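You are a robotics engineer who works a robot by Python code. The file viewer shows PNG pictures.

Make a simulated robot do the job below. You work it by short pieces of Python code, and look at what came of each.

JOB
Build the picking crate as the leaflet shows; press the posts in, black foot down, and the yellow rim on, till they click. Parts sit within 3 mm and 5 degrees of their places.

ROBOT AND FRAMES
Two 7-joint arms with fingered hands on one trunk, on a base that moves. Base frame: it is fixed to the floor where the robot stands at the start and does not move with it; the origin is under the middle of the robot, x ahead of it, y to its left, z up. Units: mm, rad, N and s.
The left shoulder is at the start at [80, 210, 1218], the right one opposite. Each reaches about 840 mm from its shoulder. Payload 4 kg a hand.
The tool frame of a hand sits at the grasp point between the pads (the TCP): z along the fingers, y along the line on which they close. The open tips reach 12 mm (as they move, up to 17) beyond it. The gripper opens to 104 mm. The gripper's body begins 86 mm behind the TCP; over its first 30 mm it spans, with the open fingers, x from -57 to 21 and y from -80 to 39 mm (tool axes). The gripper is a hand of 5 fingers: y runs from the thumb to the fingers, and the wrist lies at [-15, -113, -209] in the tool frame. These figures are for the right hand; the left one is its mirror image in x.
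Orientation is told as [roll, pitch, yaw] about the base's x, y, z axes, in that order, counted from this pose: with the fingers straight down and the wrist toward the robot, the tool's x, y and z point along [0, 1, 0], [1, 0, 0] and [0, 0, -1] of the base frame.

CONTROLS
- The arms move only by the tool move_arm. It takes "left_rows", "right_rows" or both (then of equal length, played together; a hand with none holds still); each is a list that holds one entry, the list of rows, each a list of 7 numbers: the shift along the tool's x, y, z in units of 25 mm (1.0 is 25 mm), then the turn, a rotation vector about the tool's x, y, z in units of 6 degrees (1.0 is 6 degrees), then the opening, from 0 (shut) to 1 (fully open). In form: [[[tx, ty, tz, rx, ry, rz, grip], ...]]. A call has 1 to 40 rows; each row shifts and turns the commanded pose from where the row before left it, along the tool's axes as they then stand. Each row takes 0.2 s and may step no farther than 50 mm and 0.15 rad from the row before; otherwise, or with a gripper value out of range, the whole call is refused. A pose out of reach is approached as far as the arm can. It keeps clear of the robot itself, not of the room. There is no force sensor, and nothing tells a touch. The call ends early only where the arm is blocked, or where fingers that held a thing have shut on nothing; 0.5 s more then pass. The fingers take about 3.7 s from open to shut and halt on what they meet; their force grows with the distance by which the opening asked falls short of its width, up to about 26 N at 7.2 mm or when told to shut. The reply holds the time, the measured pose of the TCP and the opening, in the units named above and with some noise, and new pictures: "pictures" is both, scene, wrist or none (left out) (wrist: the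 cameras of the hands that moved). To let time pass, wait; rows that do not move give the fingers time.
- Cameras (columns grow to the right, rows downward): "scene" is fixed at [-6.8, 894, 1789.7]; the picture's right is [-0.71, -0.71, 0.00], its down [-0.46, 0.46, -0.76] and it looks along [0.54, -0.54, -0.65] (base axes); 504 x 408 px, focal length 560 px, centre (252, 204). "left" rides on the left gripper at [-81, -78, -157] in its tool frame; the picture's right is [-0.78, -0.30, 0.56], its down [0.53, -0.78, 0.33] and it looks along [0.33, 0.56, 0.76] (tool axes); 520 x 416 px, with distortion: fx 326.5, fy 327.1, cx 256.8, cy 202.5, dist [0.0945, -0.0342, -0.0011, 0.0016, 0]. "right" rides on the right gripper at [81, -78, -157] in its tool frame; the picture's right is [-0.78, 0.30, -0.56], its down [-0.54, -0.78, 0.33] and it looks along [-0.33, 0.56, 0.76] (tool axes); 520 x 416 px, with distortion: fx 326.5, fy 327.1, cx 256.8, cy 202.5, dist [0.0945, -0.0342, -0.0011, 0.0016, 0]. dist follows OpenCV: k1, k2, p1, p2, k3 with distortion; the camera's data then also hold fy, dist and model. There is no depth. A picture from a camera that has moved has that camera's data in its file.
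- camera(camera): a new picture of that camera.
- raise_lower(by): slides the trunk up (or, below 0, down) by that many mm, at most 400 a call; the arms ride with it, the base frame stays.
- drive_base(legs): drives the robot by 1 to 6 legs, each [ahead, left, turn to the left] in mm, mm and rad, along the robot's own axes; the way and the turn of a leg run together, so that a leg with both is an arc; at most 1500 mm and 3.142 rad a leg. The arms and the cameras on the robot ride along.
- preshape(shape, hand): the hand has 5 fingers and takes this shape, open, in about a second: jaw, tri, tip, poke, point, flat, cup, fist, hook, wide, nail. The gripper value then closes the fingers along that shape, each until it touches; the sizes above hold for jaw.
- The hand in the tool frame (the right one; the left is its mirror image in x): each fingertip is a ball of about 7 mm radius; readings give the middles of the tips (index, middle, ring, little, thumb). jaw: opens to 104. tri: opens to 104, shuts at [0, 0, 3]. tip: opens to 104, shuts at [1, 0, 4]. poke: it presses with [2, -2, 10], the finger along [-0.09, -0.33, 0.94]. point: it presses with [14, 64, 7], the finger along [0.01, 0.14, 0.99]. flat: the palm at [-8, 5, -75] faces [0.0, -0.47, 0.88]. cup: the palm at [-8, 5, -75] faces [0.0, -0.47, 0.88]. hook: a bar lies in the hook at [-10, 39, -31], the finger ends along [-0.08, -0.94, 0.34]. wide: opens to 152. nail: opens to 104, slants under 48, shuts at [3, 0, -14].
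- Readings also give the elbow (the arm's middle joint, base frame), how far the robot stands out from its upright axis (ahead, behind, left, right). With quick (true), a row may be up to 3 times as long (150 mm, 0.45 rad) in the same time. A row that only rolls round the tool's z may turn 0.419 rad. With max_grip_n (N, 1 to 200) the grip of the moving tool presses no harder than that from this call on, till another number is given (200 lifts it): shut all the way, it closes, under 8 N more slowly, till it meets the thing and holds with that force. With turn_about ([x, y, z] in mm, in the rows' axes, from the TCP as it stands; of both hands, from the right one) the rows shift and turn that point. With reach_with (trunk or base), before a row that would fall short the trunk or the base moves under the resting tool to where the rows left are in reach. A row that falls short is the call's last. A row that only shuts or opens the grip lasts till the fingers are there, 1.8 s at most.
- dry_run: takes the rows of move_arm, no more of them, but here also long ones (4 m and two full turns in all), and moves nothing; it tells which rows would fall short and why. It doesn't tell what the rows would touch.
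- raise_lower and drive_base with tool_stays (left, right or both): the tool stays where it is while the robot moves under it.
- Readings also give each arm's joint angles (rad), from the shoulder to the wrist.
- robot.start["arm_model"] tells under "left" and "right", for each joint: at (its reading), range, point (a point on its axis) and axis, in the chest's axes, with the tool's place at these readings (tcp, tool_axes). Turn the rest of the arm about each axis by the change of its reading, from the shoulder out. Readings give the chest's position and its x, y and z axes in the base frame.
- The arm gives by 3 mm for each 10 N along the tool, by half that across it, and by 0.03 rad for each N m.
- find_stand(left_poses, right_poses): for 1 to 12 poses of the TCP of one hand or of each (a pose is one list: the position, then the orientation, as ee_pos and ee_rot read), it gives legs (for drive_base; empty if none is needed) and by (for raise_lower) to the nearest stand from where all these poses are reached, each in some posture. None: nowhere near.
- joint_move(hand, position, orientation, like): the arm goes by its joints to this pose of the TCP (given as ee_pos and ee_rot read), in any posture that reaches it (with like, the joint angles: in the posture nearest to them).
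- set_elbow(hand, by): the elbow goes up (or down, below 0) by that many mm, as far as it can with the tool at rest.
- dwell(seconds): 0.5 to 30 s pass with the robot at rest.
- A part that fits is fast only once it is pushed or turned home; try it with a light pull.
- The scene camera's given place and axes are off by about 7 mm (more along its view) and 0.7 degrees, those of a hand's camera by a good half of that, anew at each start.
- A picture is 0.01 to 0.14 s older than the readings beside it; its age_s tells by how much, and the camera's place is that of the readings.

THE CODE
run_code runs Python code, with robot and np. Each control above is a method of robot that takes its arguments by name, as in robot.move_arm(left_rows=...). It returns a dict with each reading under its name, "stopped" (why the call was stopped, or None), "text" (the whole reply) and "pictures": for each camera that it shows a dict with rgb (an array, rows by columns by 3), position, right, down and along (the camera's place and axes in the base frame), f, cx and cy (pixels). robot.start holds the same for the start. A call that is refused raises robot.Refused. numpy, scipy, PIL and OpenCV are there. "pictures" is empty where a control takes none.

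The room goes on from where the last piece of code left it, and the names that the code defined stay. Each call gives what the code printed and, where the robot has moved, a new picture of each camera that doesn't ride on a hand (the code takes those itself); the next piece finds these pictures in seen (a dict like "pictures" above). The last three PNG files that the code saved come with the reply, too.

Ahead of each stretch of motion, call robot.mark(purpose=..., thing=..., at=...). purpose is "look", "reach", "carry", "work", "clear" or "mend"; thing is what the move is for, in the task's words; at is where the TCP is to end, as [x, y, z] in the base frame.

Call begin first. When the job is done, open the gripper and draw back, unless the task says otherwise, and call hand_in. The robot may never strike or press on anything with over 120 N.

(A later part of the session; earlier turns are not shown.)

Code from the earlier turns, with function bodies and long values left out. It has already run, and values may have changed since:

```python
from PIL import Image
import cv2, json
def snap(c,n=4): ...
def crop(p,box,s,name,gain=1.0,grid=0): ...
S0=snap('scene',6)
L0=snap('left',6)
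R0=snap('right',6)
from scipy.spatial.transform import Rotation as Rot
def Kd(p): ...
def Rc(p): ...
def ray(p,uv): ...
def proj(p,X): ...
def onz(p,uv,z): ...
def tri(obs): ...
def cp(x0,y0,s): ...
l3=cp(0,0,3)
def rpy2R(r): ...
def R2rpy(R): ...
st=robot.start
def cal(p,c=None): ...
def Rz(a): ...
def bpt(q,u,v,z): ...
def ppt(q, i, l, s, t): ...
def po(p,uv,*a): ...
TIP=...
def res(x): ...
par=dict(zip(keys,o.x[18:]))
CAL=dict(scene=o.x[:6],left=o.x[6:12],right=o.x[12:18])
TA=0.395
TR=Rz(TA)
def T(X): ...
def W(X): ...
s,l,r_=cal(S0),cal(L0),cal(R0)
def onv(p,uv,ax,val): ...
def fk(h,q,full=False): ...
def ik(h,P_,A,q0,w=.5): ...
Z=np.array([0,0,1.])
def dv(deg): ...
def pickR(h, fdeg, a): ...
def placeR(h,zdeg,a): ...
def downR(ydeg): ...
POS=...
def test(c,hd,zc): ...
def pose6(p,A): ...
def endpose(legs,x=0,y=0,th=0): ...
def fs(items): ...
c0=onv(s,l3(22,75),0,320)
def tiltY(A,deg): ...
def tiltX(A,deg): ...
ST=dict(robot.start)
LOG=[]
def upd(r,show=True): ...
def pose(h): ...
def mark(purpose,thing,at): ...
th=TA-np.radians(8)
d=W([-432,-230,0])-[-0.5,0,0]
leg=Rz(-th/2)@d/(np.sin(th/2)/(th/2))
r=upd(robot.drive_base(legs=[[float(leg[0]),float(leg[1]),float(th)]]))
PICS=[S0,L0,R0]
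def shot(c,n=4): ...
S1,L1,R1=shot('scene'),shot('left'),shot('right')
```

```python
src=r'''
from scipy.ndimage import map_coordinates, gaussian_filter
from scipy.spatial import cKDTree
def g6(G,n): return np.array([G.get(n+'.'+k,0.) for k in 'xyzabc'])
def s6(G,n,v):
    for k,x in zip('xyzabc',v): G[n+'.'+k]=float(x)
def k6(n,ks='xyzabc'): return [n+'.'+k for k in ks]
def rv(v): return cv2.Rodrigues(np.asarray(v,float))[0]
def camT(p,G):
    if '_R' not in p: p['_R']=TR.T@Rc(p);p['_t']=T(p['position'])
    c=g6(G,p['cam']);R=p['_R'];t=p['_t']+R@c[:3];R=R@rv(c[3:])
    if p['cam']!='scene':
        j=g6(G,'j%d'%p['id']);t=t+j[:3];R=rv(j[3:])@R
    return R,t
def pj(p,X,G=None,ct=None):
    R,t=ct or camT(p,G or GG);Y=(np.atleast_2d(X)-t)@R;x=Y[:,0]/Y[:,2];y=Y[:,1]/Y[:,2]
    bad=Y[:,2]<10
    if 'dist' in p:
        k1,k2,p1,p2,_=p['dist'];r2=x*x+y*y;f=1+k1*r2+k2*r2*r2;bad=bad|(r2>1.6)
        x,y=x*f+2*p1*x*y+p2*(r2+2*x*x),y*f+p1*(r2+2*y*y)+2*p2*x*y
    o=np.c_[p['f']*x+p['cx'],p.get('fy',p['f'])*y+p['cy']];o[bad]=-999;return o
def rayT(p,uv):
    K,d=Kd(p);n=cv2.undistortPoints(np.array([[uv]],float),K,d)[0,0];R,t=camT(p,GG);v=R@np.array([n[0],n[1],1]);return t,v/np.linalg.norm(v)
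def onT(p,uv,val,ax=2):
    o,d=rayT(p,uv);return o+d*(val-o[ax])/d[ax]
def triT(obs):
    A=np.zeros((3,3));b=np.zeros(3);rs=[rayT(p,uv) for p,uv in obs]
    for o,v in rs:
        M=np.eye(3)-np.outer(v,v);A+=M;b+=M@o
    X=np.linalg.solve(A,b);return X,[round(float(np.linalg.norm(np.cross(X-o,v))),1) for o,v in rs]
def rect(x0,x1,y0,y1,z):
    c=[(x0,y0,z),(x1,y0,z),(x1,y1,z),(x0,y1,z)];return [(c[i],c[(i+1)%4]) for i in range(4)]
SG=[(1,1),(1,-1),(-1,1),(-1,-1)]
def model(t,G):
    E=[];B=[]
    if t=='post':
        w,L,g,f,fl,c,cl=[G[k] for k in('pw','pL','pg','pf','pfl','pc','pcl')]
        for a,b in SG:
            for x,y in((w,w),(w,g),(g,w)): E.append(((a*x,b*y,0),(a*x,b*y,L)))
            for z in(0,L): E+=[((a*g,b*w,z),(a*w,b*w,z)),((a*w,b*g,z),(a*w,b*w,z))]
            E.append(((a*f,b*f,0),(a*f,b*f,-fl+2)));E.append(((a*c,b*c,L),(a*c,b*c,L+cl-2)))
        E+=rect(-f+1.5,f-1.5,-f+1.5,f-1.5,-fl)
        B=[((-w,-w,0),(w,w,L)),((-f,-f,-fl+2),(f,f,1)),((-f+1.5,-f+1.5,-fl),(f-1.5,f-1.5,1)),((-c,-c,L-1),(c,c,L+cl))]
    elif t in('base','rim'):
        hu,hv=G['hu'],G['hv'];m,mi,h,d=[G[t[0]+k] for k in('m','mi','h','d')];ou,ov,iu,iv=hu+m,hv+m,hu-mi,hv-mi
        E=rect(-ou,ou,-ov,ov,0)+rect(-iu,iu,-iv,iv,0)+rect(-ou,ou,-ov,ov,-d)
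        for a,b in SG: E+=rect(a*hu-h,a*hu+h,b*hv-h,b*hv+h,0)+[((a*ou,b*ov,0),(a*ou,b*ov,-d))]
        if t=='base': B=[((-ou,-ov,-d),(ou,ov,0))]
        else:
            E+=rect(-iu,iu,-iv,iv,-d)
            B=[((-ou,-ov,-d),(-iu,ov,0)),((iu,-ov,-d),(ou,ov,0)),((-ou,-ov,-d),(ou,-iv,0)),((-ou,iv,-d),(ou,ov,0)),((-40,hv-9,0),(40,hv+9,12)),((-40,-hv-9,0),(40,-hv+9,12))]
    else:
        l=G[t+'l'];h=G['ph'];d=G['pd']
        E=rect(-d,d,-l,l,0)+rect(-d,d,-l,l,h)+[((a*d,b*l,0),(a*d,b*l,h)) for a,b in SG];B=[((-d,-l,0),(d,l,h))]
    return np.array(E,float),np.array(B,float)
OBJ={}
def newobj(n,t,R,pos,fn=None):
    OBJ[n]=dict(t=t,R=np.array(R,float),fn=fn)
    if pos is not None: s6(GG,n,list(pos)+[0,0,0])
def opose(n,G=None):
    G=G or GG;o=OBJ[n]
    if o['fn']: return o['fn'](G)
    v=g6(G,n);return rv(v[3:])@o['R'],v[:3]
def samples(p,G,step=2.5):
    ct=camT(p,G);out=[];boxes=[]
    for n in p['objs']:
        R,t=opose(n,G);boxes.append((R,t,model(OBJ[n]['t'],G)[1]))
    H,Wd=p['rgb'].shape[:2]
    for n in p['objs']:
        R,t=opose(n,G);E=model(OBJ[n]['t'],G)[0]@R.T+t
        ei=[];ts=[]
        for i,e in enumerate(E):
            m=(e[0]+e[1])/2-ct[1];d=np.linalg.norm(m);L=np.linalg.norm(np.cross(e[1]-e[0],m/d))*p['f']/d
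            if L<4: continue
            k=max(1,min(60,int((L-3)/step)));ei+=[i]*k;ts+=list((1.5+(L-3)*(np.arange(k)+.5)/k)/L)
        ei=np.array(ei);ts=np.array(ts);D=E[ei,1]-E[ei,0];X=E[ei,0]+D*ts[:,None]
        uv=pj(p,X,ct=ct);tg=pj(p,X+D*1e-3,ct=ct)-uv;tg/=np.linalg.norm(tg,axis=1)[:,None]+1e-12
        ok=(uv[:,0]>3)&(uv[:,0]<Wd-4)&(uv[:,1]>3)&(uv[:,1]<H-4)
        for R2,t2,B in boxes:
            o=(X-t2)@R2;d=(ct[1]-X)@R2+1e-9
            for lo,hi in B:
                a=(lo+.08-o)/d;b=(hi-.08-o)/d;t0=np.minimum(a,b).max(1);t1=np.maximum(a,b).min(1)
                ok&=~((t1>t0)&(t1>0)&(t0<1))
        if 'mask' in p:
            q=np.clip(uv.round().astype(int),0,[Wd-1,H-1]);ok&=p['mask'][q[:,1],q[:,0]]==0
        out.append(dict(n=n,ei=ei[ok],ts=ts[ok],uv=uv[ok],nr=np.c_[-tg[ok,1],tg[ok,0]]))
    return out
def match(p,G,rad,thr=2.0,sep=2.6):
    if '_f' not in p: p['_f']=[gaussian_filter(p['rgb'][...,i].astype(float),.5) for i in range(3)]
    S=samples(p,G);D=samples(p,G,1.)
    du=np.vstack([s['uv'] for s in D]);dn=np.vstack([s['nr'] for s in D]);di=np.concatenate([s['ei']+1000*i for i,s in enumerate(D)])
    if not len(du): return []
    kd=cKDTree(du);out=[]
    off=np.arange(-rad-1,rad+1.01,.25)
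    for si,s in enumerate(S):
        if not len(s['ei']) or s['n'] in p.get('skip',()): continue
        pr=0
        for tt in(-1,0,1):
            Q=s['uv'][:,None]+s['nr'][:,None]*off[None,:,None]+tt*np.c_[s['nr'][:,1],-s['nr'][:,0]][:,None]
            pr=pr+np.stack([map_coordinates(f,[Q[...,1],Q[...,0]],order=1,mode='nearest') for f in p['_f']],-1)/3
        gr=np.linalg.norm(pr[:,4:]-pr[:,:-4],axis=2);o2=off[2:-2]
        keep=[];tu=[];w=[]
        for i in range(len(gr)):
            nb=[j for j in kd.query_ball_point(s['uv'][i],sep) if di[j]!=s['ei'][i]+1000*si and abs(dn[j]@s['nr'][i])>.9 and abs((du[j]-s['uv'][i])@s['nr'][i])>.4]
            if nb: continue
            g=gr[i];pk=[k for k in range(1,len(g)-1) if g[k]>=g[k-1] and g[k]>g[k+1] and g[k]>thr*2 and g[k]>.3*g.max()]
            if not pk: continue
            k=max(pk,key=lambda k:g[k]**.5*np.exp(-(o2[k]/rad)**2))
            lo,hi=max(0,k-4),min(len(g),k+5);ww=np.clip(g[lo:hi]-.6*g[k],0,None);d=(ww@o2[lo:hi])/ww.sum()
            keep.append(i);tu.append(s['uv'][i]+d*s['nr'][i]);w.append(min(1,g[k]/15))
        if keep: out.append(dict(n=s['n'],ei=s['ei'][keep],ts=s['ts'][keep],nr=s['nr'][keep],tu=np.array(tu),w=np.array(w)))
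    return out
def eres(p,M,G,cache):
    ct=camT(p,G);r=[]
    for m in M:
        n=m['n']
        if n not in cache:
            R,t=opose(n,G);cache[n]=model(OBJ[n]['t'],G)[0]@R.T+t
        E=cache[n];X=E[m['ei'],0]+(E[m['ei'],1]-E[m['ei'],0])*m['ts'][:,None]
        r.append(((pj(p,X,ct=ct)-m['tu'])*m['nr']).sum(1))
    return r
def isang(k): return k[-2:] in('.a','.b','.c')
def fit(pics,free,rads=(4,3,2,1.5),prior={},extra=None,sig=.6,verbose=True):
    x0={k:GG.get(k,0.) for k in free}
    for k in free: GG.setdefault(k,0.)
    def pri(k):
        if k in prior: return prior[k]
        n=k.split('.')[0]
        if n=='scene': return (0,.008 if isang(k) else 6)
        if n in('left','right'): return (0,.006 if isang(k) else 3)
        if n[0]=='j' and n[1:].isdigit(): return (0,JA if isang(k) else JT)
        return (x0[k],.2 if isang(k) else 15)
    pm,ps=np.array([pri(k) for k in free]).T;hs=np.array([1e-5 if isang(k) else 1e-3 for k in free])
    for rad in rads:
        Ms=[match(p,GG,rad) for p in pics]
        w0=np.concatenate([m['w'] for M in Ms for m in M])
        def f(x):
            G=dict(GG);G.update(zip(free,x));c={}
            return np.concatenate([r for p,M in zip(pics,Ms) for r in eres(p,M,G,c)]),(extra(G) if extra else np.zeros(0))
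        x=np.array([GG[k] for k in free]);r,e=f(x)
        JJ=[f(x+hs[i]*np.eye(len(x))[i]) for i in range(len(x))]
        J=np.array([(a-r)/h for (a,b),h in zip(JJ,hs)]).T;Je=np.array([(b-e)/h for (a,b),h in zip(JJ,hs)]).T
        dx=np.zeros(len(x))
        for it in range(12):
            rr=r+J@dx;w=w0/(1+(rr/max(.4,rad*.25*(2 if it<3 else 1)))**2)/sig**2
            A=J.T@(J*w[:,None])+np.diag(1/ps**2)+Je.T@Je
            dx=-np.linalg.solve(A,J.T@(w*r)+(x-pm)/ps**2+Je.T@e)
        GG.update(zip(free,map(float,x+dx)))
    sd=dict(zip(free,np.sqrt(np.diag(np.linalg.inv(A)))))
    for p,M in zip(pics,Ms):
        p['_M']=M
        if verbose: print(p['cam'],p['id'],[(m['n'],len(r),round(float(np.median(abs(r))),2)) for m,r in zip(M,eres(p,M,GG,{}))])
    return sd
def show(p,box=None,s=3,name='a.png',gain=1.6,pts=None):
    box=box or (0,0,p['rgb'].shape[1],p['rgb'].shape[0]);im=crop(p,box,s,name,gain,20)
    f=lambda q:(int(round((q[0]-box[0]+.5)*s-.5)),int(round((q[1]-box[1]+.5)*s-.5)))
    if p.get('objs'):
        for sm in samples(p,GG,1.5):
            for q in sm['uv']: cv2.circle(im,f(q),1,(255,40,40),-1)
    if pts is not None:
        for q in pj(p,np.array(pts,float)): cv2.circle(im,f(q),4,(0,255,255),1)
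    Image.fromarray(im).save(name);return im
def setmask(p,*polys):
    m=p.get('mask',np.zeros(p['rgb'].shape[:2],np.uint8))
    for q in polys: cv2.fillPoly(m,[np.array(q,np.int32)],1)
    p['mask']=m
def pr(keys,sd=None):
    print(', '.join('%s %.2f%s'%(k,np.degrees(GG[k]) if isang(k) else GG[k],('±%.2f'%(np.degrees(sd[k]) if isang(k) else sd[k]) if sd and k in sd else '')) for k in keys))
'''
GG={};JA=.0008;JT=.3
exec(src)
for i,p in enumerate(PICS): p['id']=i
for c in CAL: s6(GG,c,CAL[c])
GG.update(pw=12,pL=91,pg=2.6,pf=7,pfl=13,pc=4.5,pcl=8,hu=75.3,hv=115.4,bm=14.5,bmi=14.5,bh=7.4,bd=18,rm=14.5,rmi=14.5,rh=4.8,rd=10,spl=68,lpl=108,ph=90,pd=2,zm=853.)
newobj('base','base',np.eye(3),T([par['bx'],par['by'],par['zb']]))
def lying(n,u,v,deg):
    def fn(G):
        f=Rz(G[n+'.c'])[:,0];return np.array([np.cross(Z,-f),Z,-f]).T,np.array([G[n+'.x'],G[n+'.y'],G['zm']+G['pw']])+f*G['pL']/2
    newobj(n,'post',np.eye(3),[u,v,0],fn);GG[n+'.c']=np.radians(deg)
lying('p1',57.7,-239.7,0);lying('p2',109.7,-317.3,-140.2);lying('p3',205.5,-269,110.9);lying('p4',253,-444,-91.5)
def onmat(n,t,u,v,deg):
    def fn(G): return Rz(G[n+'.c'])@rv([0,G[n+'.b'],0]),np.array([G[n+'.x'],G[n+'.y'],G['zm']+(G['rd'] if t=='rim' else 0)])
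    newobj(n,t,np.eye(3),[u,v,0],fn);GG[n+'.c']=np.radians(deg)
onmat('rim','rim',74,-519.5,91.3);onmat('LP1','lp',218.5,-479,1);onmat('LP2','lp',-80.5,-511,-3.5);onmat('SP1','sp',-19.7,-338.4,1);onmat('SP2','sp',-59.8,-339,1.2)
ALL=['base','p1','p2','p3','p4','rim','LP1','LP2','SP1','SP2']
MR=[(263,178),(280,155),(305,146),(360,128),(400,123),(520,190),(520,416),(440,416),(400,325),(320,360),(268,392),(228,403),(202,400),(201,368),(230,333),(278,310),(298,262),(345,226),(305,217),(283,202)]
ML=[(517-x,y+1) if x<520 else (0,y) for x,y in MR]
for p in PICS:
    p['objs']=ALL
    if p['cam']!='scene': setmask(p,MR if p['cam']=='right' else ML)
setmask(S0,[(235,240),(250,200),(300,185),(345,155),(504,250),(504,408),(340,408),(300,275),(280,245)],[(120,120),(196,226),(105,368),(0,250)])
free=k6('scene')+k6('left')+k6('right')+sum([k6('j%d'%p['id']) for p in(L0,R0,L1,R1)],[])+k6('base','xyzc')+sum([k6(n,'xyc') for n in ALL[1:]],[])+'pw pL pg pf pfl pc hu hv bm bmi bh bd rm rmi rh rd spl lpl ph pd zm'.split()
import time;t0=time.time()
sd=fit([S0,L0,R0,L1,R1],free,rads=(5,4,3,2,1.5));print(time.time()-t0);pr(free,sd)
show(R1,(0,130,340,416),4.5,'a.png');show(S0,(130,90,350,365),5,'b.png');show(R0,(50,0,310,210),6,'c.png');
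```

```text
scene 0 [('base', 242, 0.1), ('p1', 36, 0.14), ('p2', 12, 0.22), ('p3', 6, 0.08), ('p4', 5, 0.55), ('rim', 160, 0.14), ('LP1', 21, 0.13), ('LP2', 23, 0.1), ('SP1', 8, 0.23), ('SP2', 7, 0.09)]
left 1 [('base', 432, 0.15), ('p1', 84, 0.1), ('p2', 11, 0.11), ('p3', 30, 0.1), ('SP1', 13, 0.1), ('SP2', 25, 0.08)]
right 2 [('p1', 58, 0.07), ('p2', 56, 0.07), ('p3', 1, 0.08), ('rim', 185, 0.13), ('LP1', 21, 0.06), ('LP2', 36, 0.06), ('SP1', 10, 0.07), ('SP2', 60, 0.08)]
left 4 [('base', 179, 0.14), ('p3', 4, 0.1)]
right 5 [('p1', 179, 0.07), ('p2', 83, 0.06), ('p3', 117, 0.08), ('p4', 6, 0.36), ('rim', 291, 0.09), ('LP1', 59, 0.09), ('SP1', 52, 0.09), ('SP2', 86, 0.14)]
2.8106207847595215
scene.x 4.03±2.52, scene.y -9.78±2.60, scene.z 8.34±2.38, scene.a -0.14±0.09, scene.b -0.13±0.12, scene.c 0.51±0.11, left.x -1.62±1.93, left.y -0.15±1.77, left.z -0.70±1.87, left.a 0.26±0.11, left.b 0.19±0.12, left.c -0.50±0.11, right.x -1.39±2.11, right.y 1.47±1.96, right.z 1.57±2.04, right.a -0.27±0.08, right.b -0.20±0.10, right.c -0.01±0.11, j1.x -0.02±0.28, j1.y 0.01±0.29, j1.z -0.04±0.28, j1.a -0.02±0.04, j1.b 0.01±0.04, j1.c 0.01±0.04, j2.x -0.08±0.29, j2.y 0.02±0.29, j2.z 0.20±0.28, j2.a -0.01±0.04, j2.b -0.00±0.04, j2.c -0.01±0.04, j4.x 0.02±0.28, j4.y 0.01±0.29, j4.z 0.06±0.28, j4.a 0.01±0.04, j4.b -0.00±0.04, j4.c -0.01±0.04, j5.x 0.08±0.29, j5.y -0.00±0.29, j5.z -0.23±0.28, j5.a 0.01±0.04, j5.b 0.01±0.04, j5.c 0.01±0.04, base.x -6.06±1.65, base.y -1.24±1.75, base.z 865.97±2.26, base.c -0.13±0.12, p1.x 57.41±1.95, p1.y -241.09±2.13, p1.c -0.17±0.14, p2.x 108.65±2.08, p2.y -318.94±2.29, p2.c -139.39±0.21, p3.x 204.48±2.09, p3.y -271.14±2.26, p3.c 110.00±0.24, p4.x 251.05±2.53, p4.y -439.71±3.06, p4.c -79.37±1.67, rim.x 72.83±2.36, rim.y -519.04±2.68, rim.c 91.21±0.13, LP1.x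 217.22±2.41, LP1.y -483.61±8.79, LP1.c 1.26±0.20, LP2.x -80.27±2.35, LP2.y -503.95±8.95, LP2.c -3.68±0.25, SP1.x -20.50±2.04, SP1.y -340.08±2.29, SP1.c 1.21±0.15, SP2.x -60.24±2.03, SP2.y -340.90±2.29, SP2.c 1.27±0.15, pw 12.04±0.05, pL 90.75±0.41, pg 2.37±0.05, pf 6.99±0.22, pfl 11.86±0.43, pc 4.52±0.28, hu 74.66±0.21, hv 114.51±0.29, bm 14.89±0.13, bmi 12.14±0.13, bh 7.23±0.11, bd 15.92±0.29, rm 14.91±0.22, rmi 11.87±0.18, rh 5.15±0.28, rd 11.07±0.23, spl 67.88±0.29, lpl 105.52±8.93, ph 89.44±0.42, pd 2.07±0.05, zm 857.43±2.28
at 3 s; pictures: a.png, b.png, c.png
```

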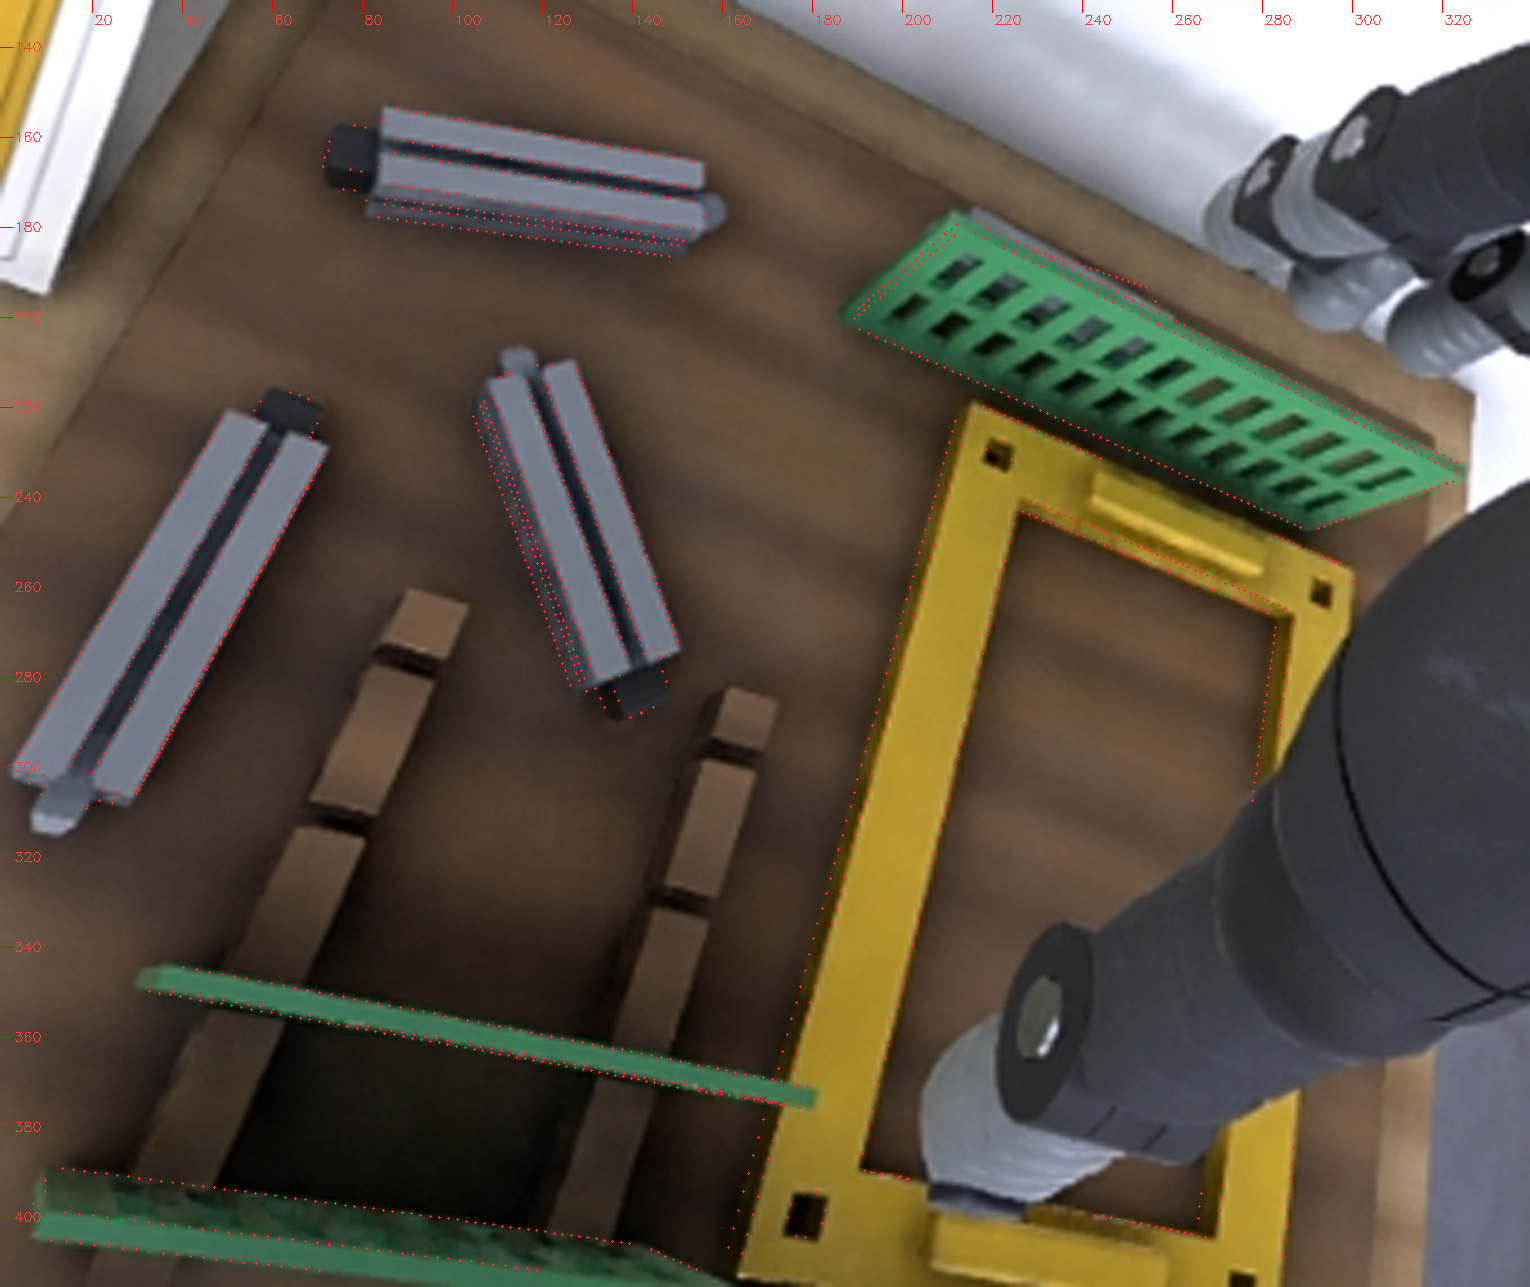

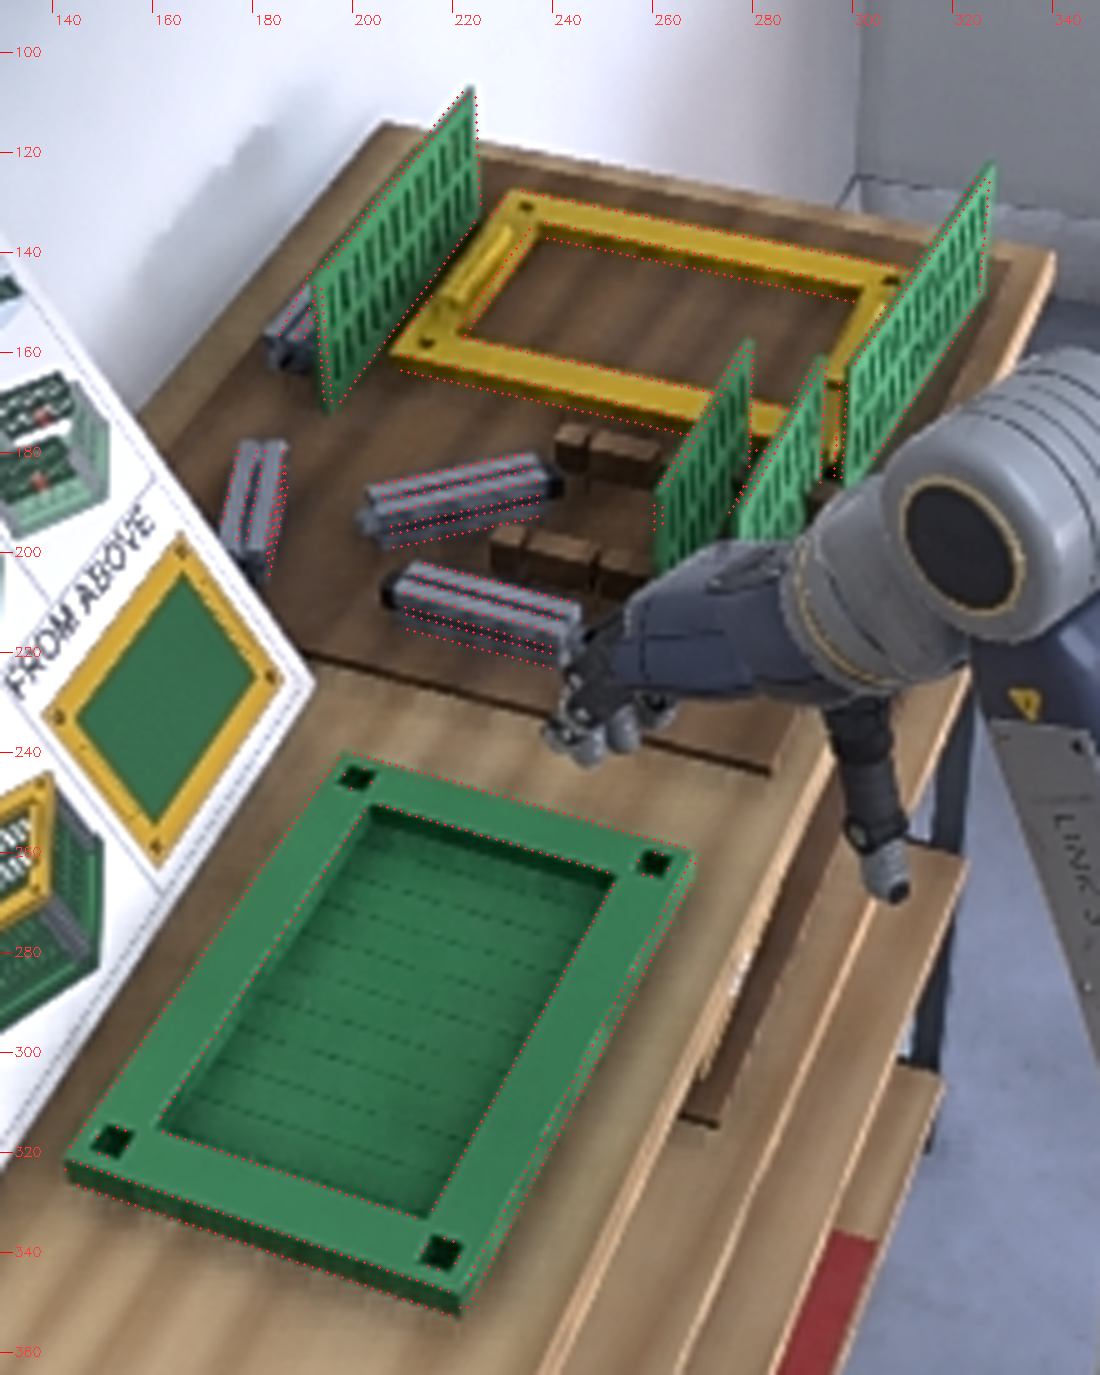

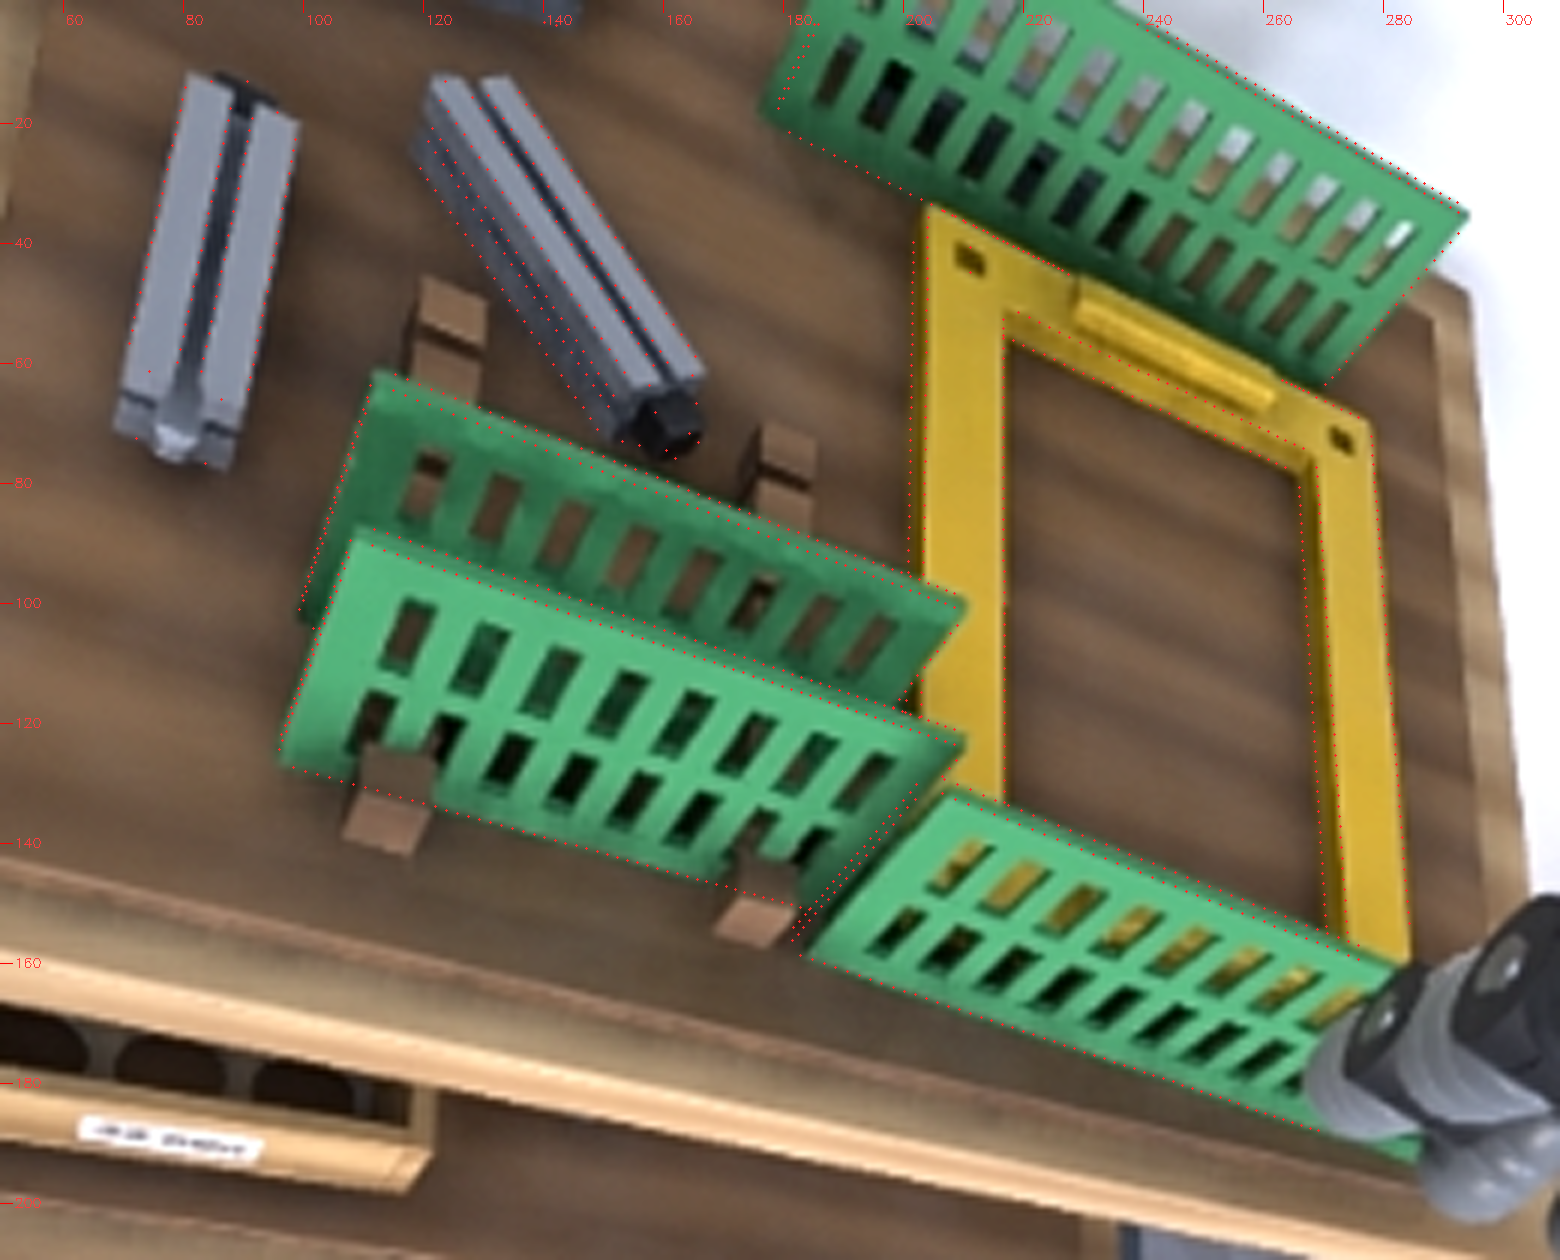

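```python
src2=r'''
from scipy.interpolate import PchipInterpolator
from scipy.spatial.transform import Slerp
CMD={}
def traj(h,wps):
    p0,A0,g0=CMD[h]
    wps=[(0,p0,A0,g0)]+list(wps);out=[]
    for w in wps:
        w=list(w)+[None]*(4-len(w));out.append([w[i] if w[i] is not None else out[-1][i] for i in range(4)])
    k=np.array([w[0] for w in out]);t=np.arange(k[-1]+1)
    Pp=PchipInterpolator(k,np.array([w[1] for w in out],float))(t)
    Ap=Slerp(k,Rot.from_matrix([w[2] for w in out]))(t).as_matrix()
    return Pp,Ap,np.interp(t,k,[w[3] for w in out])
def torows(tr):
    Pp,Ap,g=tr;rows=[]
    for i in range(1,len(Pp)):
        d=Ap[i-1].T@(Pp[i]-Pp[i-1]);w=Rot.from_matrix(Ap[i-1].T@Ap[i]).as_rotvec()
        assert np.linalg.norm(d)<49.9 and np.linalg.norm(w)<.1499,(i,np.linalg.norm(d),np.linalg.norm(w))
        rows.append([float(x) for x in np.r_[d/25,np.degrees(w)/6,g[i]]])
    return rows
def mk(left,right):
    trs={h:traj(h,w) for h,w in(('left',left),('right',right)) if w}
    n=max(len(t[0]) for t in trs.values())
    return {h:tuple(np.concatenate([a,np.repeat(a[-1:],n-len(a),0)]) for a in t) for h,t in trs.items()}
def handsph(h,gap):
    S=[('wrist',-15,-113,-209,65),('j7',-15,-75,-158,42),('cam',81,-82,-162,22),('cam',45,-78,-157,18)];ty=gap/2+7
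    for x in(-42,-17,8):
        for s_ in np.linspace(0,1,4): S.append(('palm',x,-40+68*s_,-115+37*s_,16))
    for x,z in((6,5),(-11,5),(-28,1),(-46,-15)):
        pts=np.array([(x*1.1,35,-72),(x*1.05,ty*.55+33,-35+z/2),(x,ty,z)])
        for a,b in zip(pts,pts[1:]):
            for s_ in(.33,.66,1): S.append(('finger',*(a+(b-a)*s_),9 if (a+(b-a)*s_)[2]<z-5 else 7))
    pts=np.array([(0,-30,-90,21),(0,(-ty-30)/2-8,-42,13),(0,-ty-1,3,8)])
    for a,b in zip(pts,pts[1:]):
        for s_ in(0,.33,.66,1): S.append(('thumb',*(a+(b-a)*s_)))
    nm=[s[0] for s in S];S=np.array([s[1:] for s in S],float)
    if h=='left':S[:,0]*=-1
    return nm,S
def obstacles(skip=()):
    I=np.eye(3);O=[('table',I,np.zeros(3),(-135,-690,0),(330,370,850)),('mat',I,np.zeros(3),(-108,-670,850),(300,-200,GG['zm'])),('wall',I,np.zeros(3),(325,-2000,0),(500,2000,3000)),('shelf',I,np.zeros(3),(70,-700,1370),(400,35,1420)),
      ('rack',I,np.zeros(3),(-80,-302,850),(78,-285,880)),('rack',I,np.zeros(3),(-80,-393,850),(79,-376,880)),
      ('leaflet',Rz(.03)@rv([0,np.radians(30),0]),np.array([117,30,850.]),(0,-212,0),(100,212,300))]
    for n in OBJ:
        if n in skip or n not in LIVE: continue
        R,t=opose(n)
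        for lo,hi in model(OBJ[n]['t'],GG)[1]: O.append((n,R,t,lo,hi))
    return O
def chest(): return TR.T@np.array(ST['chest axes']).T,T(ST['chest position'])
HELD={'left':None,'right':None}
def check(left=None,right=None,skip=(),dry=True,lim=25):
    trs=mk(left,right);O=obstacles(skip);Rb,tb=chest();n=len(list(trs.values())[0][0]);SP={}
    for h in('left','right'):
        tr=trs.get(h) or tuple(np.repeat(np.array(a)[None],n,0) for a in CMD[h])
        q=np.array(ST[h+'_joint angles']);worst={};SP[h]=[];em=0;rm=0
        for i,(p,A,g) in enumerate(zip(*tr)):
            if h in trs or i==0: q,e=ik(h,(p-tb)@Rb,Rb.T@A,q,w=2.);em=max(em,e)
            pts=np.array(fk(h,q,1)[2])@Rb.T+tb;rm=max(rm,np.linalg.norm(pts[5]-pts[1]))
            nm,S=handsph(h,max(g*104,HELD[h][2] if HELD[h] else 0));nm=list(nm)
            if HELD[h]: S=np.vstack([S,HELD[h][1]]);nm+=['held']*len(HELD[h][1])
            S[:,:3]=S[:,:3]@A.T+p
            ex=[(*(pts[3]+(pts[5]-pts[3])*s_),52) for s_ in(.2,.4,.6,.8)]+[(*pts[3],65)]+[(*(pts[1]+(pts[3]-pts[1])*s_),55) for s_ in(.5,.75)]
            S=np.vstack([S,ex]);nm+=['arm']*len(ex);SP[h].append((nm,S))
            for on,R,t,lo,hi in O:
                X=(S[:,:3]-t)@R;d=np.linalg.norm(np.maximum(0,np.maximum(np.array(lo)-X,X-np.array(hi))),axis=1)-S[:,3]
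                for part in(('held',),None):
                    idx=[j for j in range(len(nm)) if (nm[j]=='held')==(part is not None)]
                    if not idx: continue
                    j=idx[int(d[idx].argmin())];key=on+('*' if part else '')
                    if d[j]<worst.get(key,(lim,))[0]: worst[key]=(round(float(d[j]),1),nm[j],i)
        if h in trs: print(h,'ikerr',round(em,1),'reach',round(rm),'q',q,'elbow',pts[3],worst)
    best=(1e9,)
    for i,((na,a),(nb,b)) in enumerate(zip(SP['left'],SP['right'])):
        d=np.linalg.norm(a[:,None,:3]-b[None,:,:3],axis=2)-a[:,None,3]-b[None,:,3];j,k=np.unravel_index(d.argmin(),d.shape)
        if d[j,k]<best[0]:best=(round(float(d[j,k])),na[j],nb[k],i)
    print('arms',best)
    if dry: print(robot.dry_run(**{h+'_rows':[torows(t)] for h,t in trs.items()})['text'])
def go(left=None,right=None,**kw):
    trs=mk(left,right)
    r=robot.move_arm(**{h+'_rows':[torows(t)] for h,t in trs.items()},**kw);upd(r,False)
    print('t',r['time_s'],'stopped',r['stopped'],'chest z',ST['chest position'][2])
    ex=[l for l in r['text'].split('\n') if l.split(':')[0] not in robot.start]
    if ex: print(ex)
    for h,t in trs.items():
        CMD[h]=(t[0][-1],t[1][-1],t[2][-1]);p,A=pose(h)
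        print(h,'at',p,'err',p-t[0][-1],np.degrees(Rot.from_matrix(A@t[1][-1].T).as_rotvec()),'gap',ST[h+'_finger_gap'],'q',np.round(ST[h+'_joint angles'],2).tolist(),'elbow',T(ST[h+'_elbow']));print('  tips',ST[h+'_fingertips'])
        if r['stopped']: CMD[h]=(p,A,t[2][-1])
    LOG.append((dict(CMD),{k:v for k,v in ST.items() if k!='pictures'}))
    return r
'''
exec(src2);LIVE=list(ALL)
for h in('left','right'): CMD[h]=(*pose(h),1.)
GG['lpl']=107.8;GG['LP1.y']=-481;GG['LP2.y']=-511;GG['p4.c']=np.radians(-91);GG['p4.y']=-445
def tipextra(G):
    r=[]
    for h,p in(('left',L0),('right',R0)):
        X=T(np.array(st[h+'_ee_pos'])+np.array(st[h+'_fingertips'])[:3]@rpy2R(st[h+'_ee_rot']).T)
        r.append(((pj(p,X,G)-np.array(TIP[h][:3]))/3).ravel())
    return np.concatenate(r)
free=[k for k in free if not k.startswith('p4') and k not in('lpl',)]
for p in PICS:p['skip']=['p4']
sd=fit([S0,L0,R0,L1,R1],free,rads=(3,2,1.5),extra=tipextra);pr([k for k in free if k[0]!='j'],sd)
AT=8
def grasp(h,n,s=68,dz=3.5):
    R,t=opose(n);return t+R[:,2]*s+Z*dz,pickR(h,np.degrees(GG[n+'.c']),AT)
gp,gA=grasp('right','p1');print(gp)
LA=Rz(np.radians(-20))@rv([0,np.radians(-20),0])@downR(0)
plan=dict(right=[(8,gp+[-8,-15,140],Slerp([0,1],Rot.from_matrix([CMD['right'][1],gA]))(.68).as_matrix(),.6),(13,gp+[-3,0,50],gA,.39)],left=[(13,[-90,160,970],LA,1.)])
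check(**plan)
```

```text
scene 0 [('base', 241, 0.1), ('p1', 36, 0.14), ('p2', 12, 0.22), ('p3', 6, 0.08), ('rim', 160, 0.14), ('LP1', 20, 0.1), ('LP2', 23, 0.12), ('SP1', 8, 0.22)]
left 1 [('base', 432, 0.14), ('p1', 84, 0.1), ('p2', 11, 0.1), ('p3', 30, 0.1), ('SP1', 13, 0.07), ('SP2', 25, 0.11)]
right 2 [('p1', 58, 0.08), ('p2', 56, 0.07), ('p3', 1, 0.11), ('rim', 185, 0.13), ('LP1', 31, 0.08), ('LP2', 36, 0.06), ('SP1', 10, 0.08), ('SP2', 59, 0.08)]
left 4 [('base', 179, 0.14), ('p3', 4, 0.13)]
right 5 [('p1', 179, 0.06), ('p2', 83, 0.07), ('p3', 117, 0.08), ('rim', 291, 0.08), ('LP1', 59, 0.07), ('SP1', 52, 0.1), ('SP2', 86, 0.13)]
scene.x 4.15±2.46, scene.y -7.42±2.29, scene.z 10.04±2.22, scene.a -0.15±0.09, scene.b -0.15±0.11, scene.c 0.48±0.10, left.x -0.04±1.02, left.y 1.33±0.99, left.z 1.82±1.43, left.a 0.24±0.10, left.b 0.13±0.11, left.c -0.53±0.10, right.x -4.03±1.05, right.y 1.82±0.90, right.z 3.43±1.70, right.a -0.28±0.08, right.b -0.19±0.10, right.c -0.04±0.09, base.x -6.08±1.13, base.y -0.49±0.86, base.z 863.02±1.55, base.c -0.09±0.10, p1.x 57.33±1.38, p1.y -239.97±1.08, p1.c -0.15±0.13, p2.x 108.59±1.47, p2.y -317.74±1.18, p2.c -139.36±0.20, p3.x 204.31±1.54, p3.y -269.94±1.17, p3.c 110.02±0.23, rim.x 72.87±1.63, rim.y -517.75±1.47, rim.c 91.24±0.11, LP1.x 217.11±1.75, LP1.y -479.91±1.65, LP1.c 1.28±0.19, LP2.x -80.06±1.49, LP2.y -502.60±3.74, LP2.c -3.67±0.24, SP1.x -20.43±1.35, SP1.y -338.92±1.22, SP1.c 1.23±0.14, SP2.x -60.15±1.33, SP2.y -339.74±1.23, SP2.c 1.28±0.14, pw 12.03±0.04, pL 90.70±0.39, pg 2.37±0.05, pf 7.00±0.22, pfl 11.85±0.43, pc 4.52±0.28, hu 74.64±0.18, hv 114.44±0.24, bm 14.88±0.12, bmi 12.13±0.13, bh 7.23±0.11, bd 15.92±0.29, rm 14.89±0.22, rmi 11.88±0.18, rh 5.14±0.28, rd 11.03±0.23, spl 67.78±0.28, ph 89.46±0.40, pd 2.07±0.05, zm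 854.71±1.64
[  34.7 -239.9  870.2]
left ikerr 0.0 reach 322 q [ 1.6  0.3 -0.2  2.   1.2 -1.9 -1. ] elbow [-332.5   28.8  924.2] {}
right ikerr 0.0 reach 428 q [-1.1  1.1  1.3  1.4 -0.4 -1.8 -1.9] elbow [-249.5 -225.7 1074. ] {}
arms (114, 'arm', 'arm', 11)
every row is in reach
left fingertips at the last pose, as now bent (base frame): [[556.0, 493.0, 987.0], [557.0, 510.0, 986.0], [555.0, 527.0, 991.0], [545.0, 541.0, 1007.0], [446.0, 494.0, 948.0]]
right fingertips at the last pose, as now bent (base frame): [[740.0, 225.0, 915.0], [755.0, 233.0, 916.0], [770.0, 239.0, 923.0], [782.0, 242.0, 944.0], [790.0, 119.0, 917.0]]
at 3 s; pictures: scene
```

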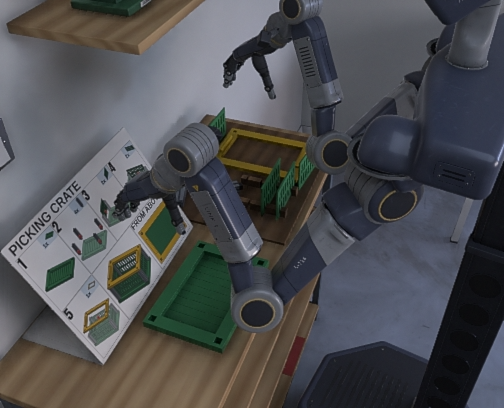

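```python
mark('reach','first post',gp)
go(**plan)
def shots(*cs):
    o=[]
    for c in cs:
        p=shot(c);p['objs']=list(LIVE);p['cmd']=dict(CMD);o.append(p)
    return o
S2,L2,R2=shots('scene','left','right')
show(L2,name='a.png');show(R2,name='b.png');
```

```text
t 6.2 stopped None chest z 1217.4
["left joints allow a turn about the tool's z of: [2.967, -1.92]", "right joints allow a turn about the tool's z of: [4.363, -0.349]"]
left at [-88.1 158.8 971.2] err [ 1.9 -1.2  1.2] [ 0.1 -0.   0.3] gap 103.7 q [1.62, 0.26, -0.22, 2.01, 1.18, -1.92, -0.96] elbow [-326.2   28.9  922. ]
  tips [[-5.6, 58.7, 2.9], [10.8, 59.4, 3.7], [27.7, 59.6, 0.5], [43.4, 57.1, -19.2], [0.1, -58.7, 2.4]]
right at [  33.9 -242.3  919. ] err [ 2.2 -2.4 -1.2] [0.1 0.3 0.2] gap 41.0 q [-0.95, 0.86, 0.97, 1.44, -0.03, -1.88, -1.62] elbow [-246.3 -275.1 1013.9]
  tips [[5.2, 26.9, 4.4], [-11.1, 27.0, 3.6], [-27.0, 27.6, 0.8], [-43.3, 29.9, -12.3], [0.5, -27.7, 3.2]]
at 6 s; pictures: scene, a.png, b.png
```

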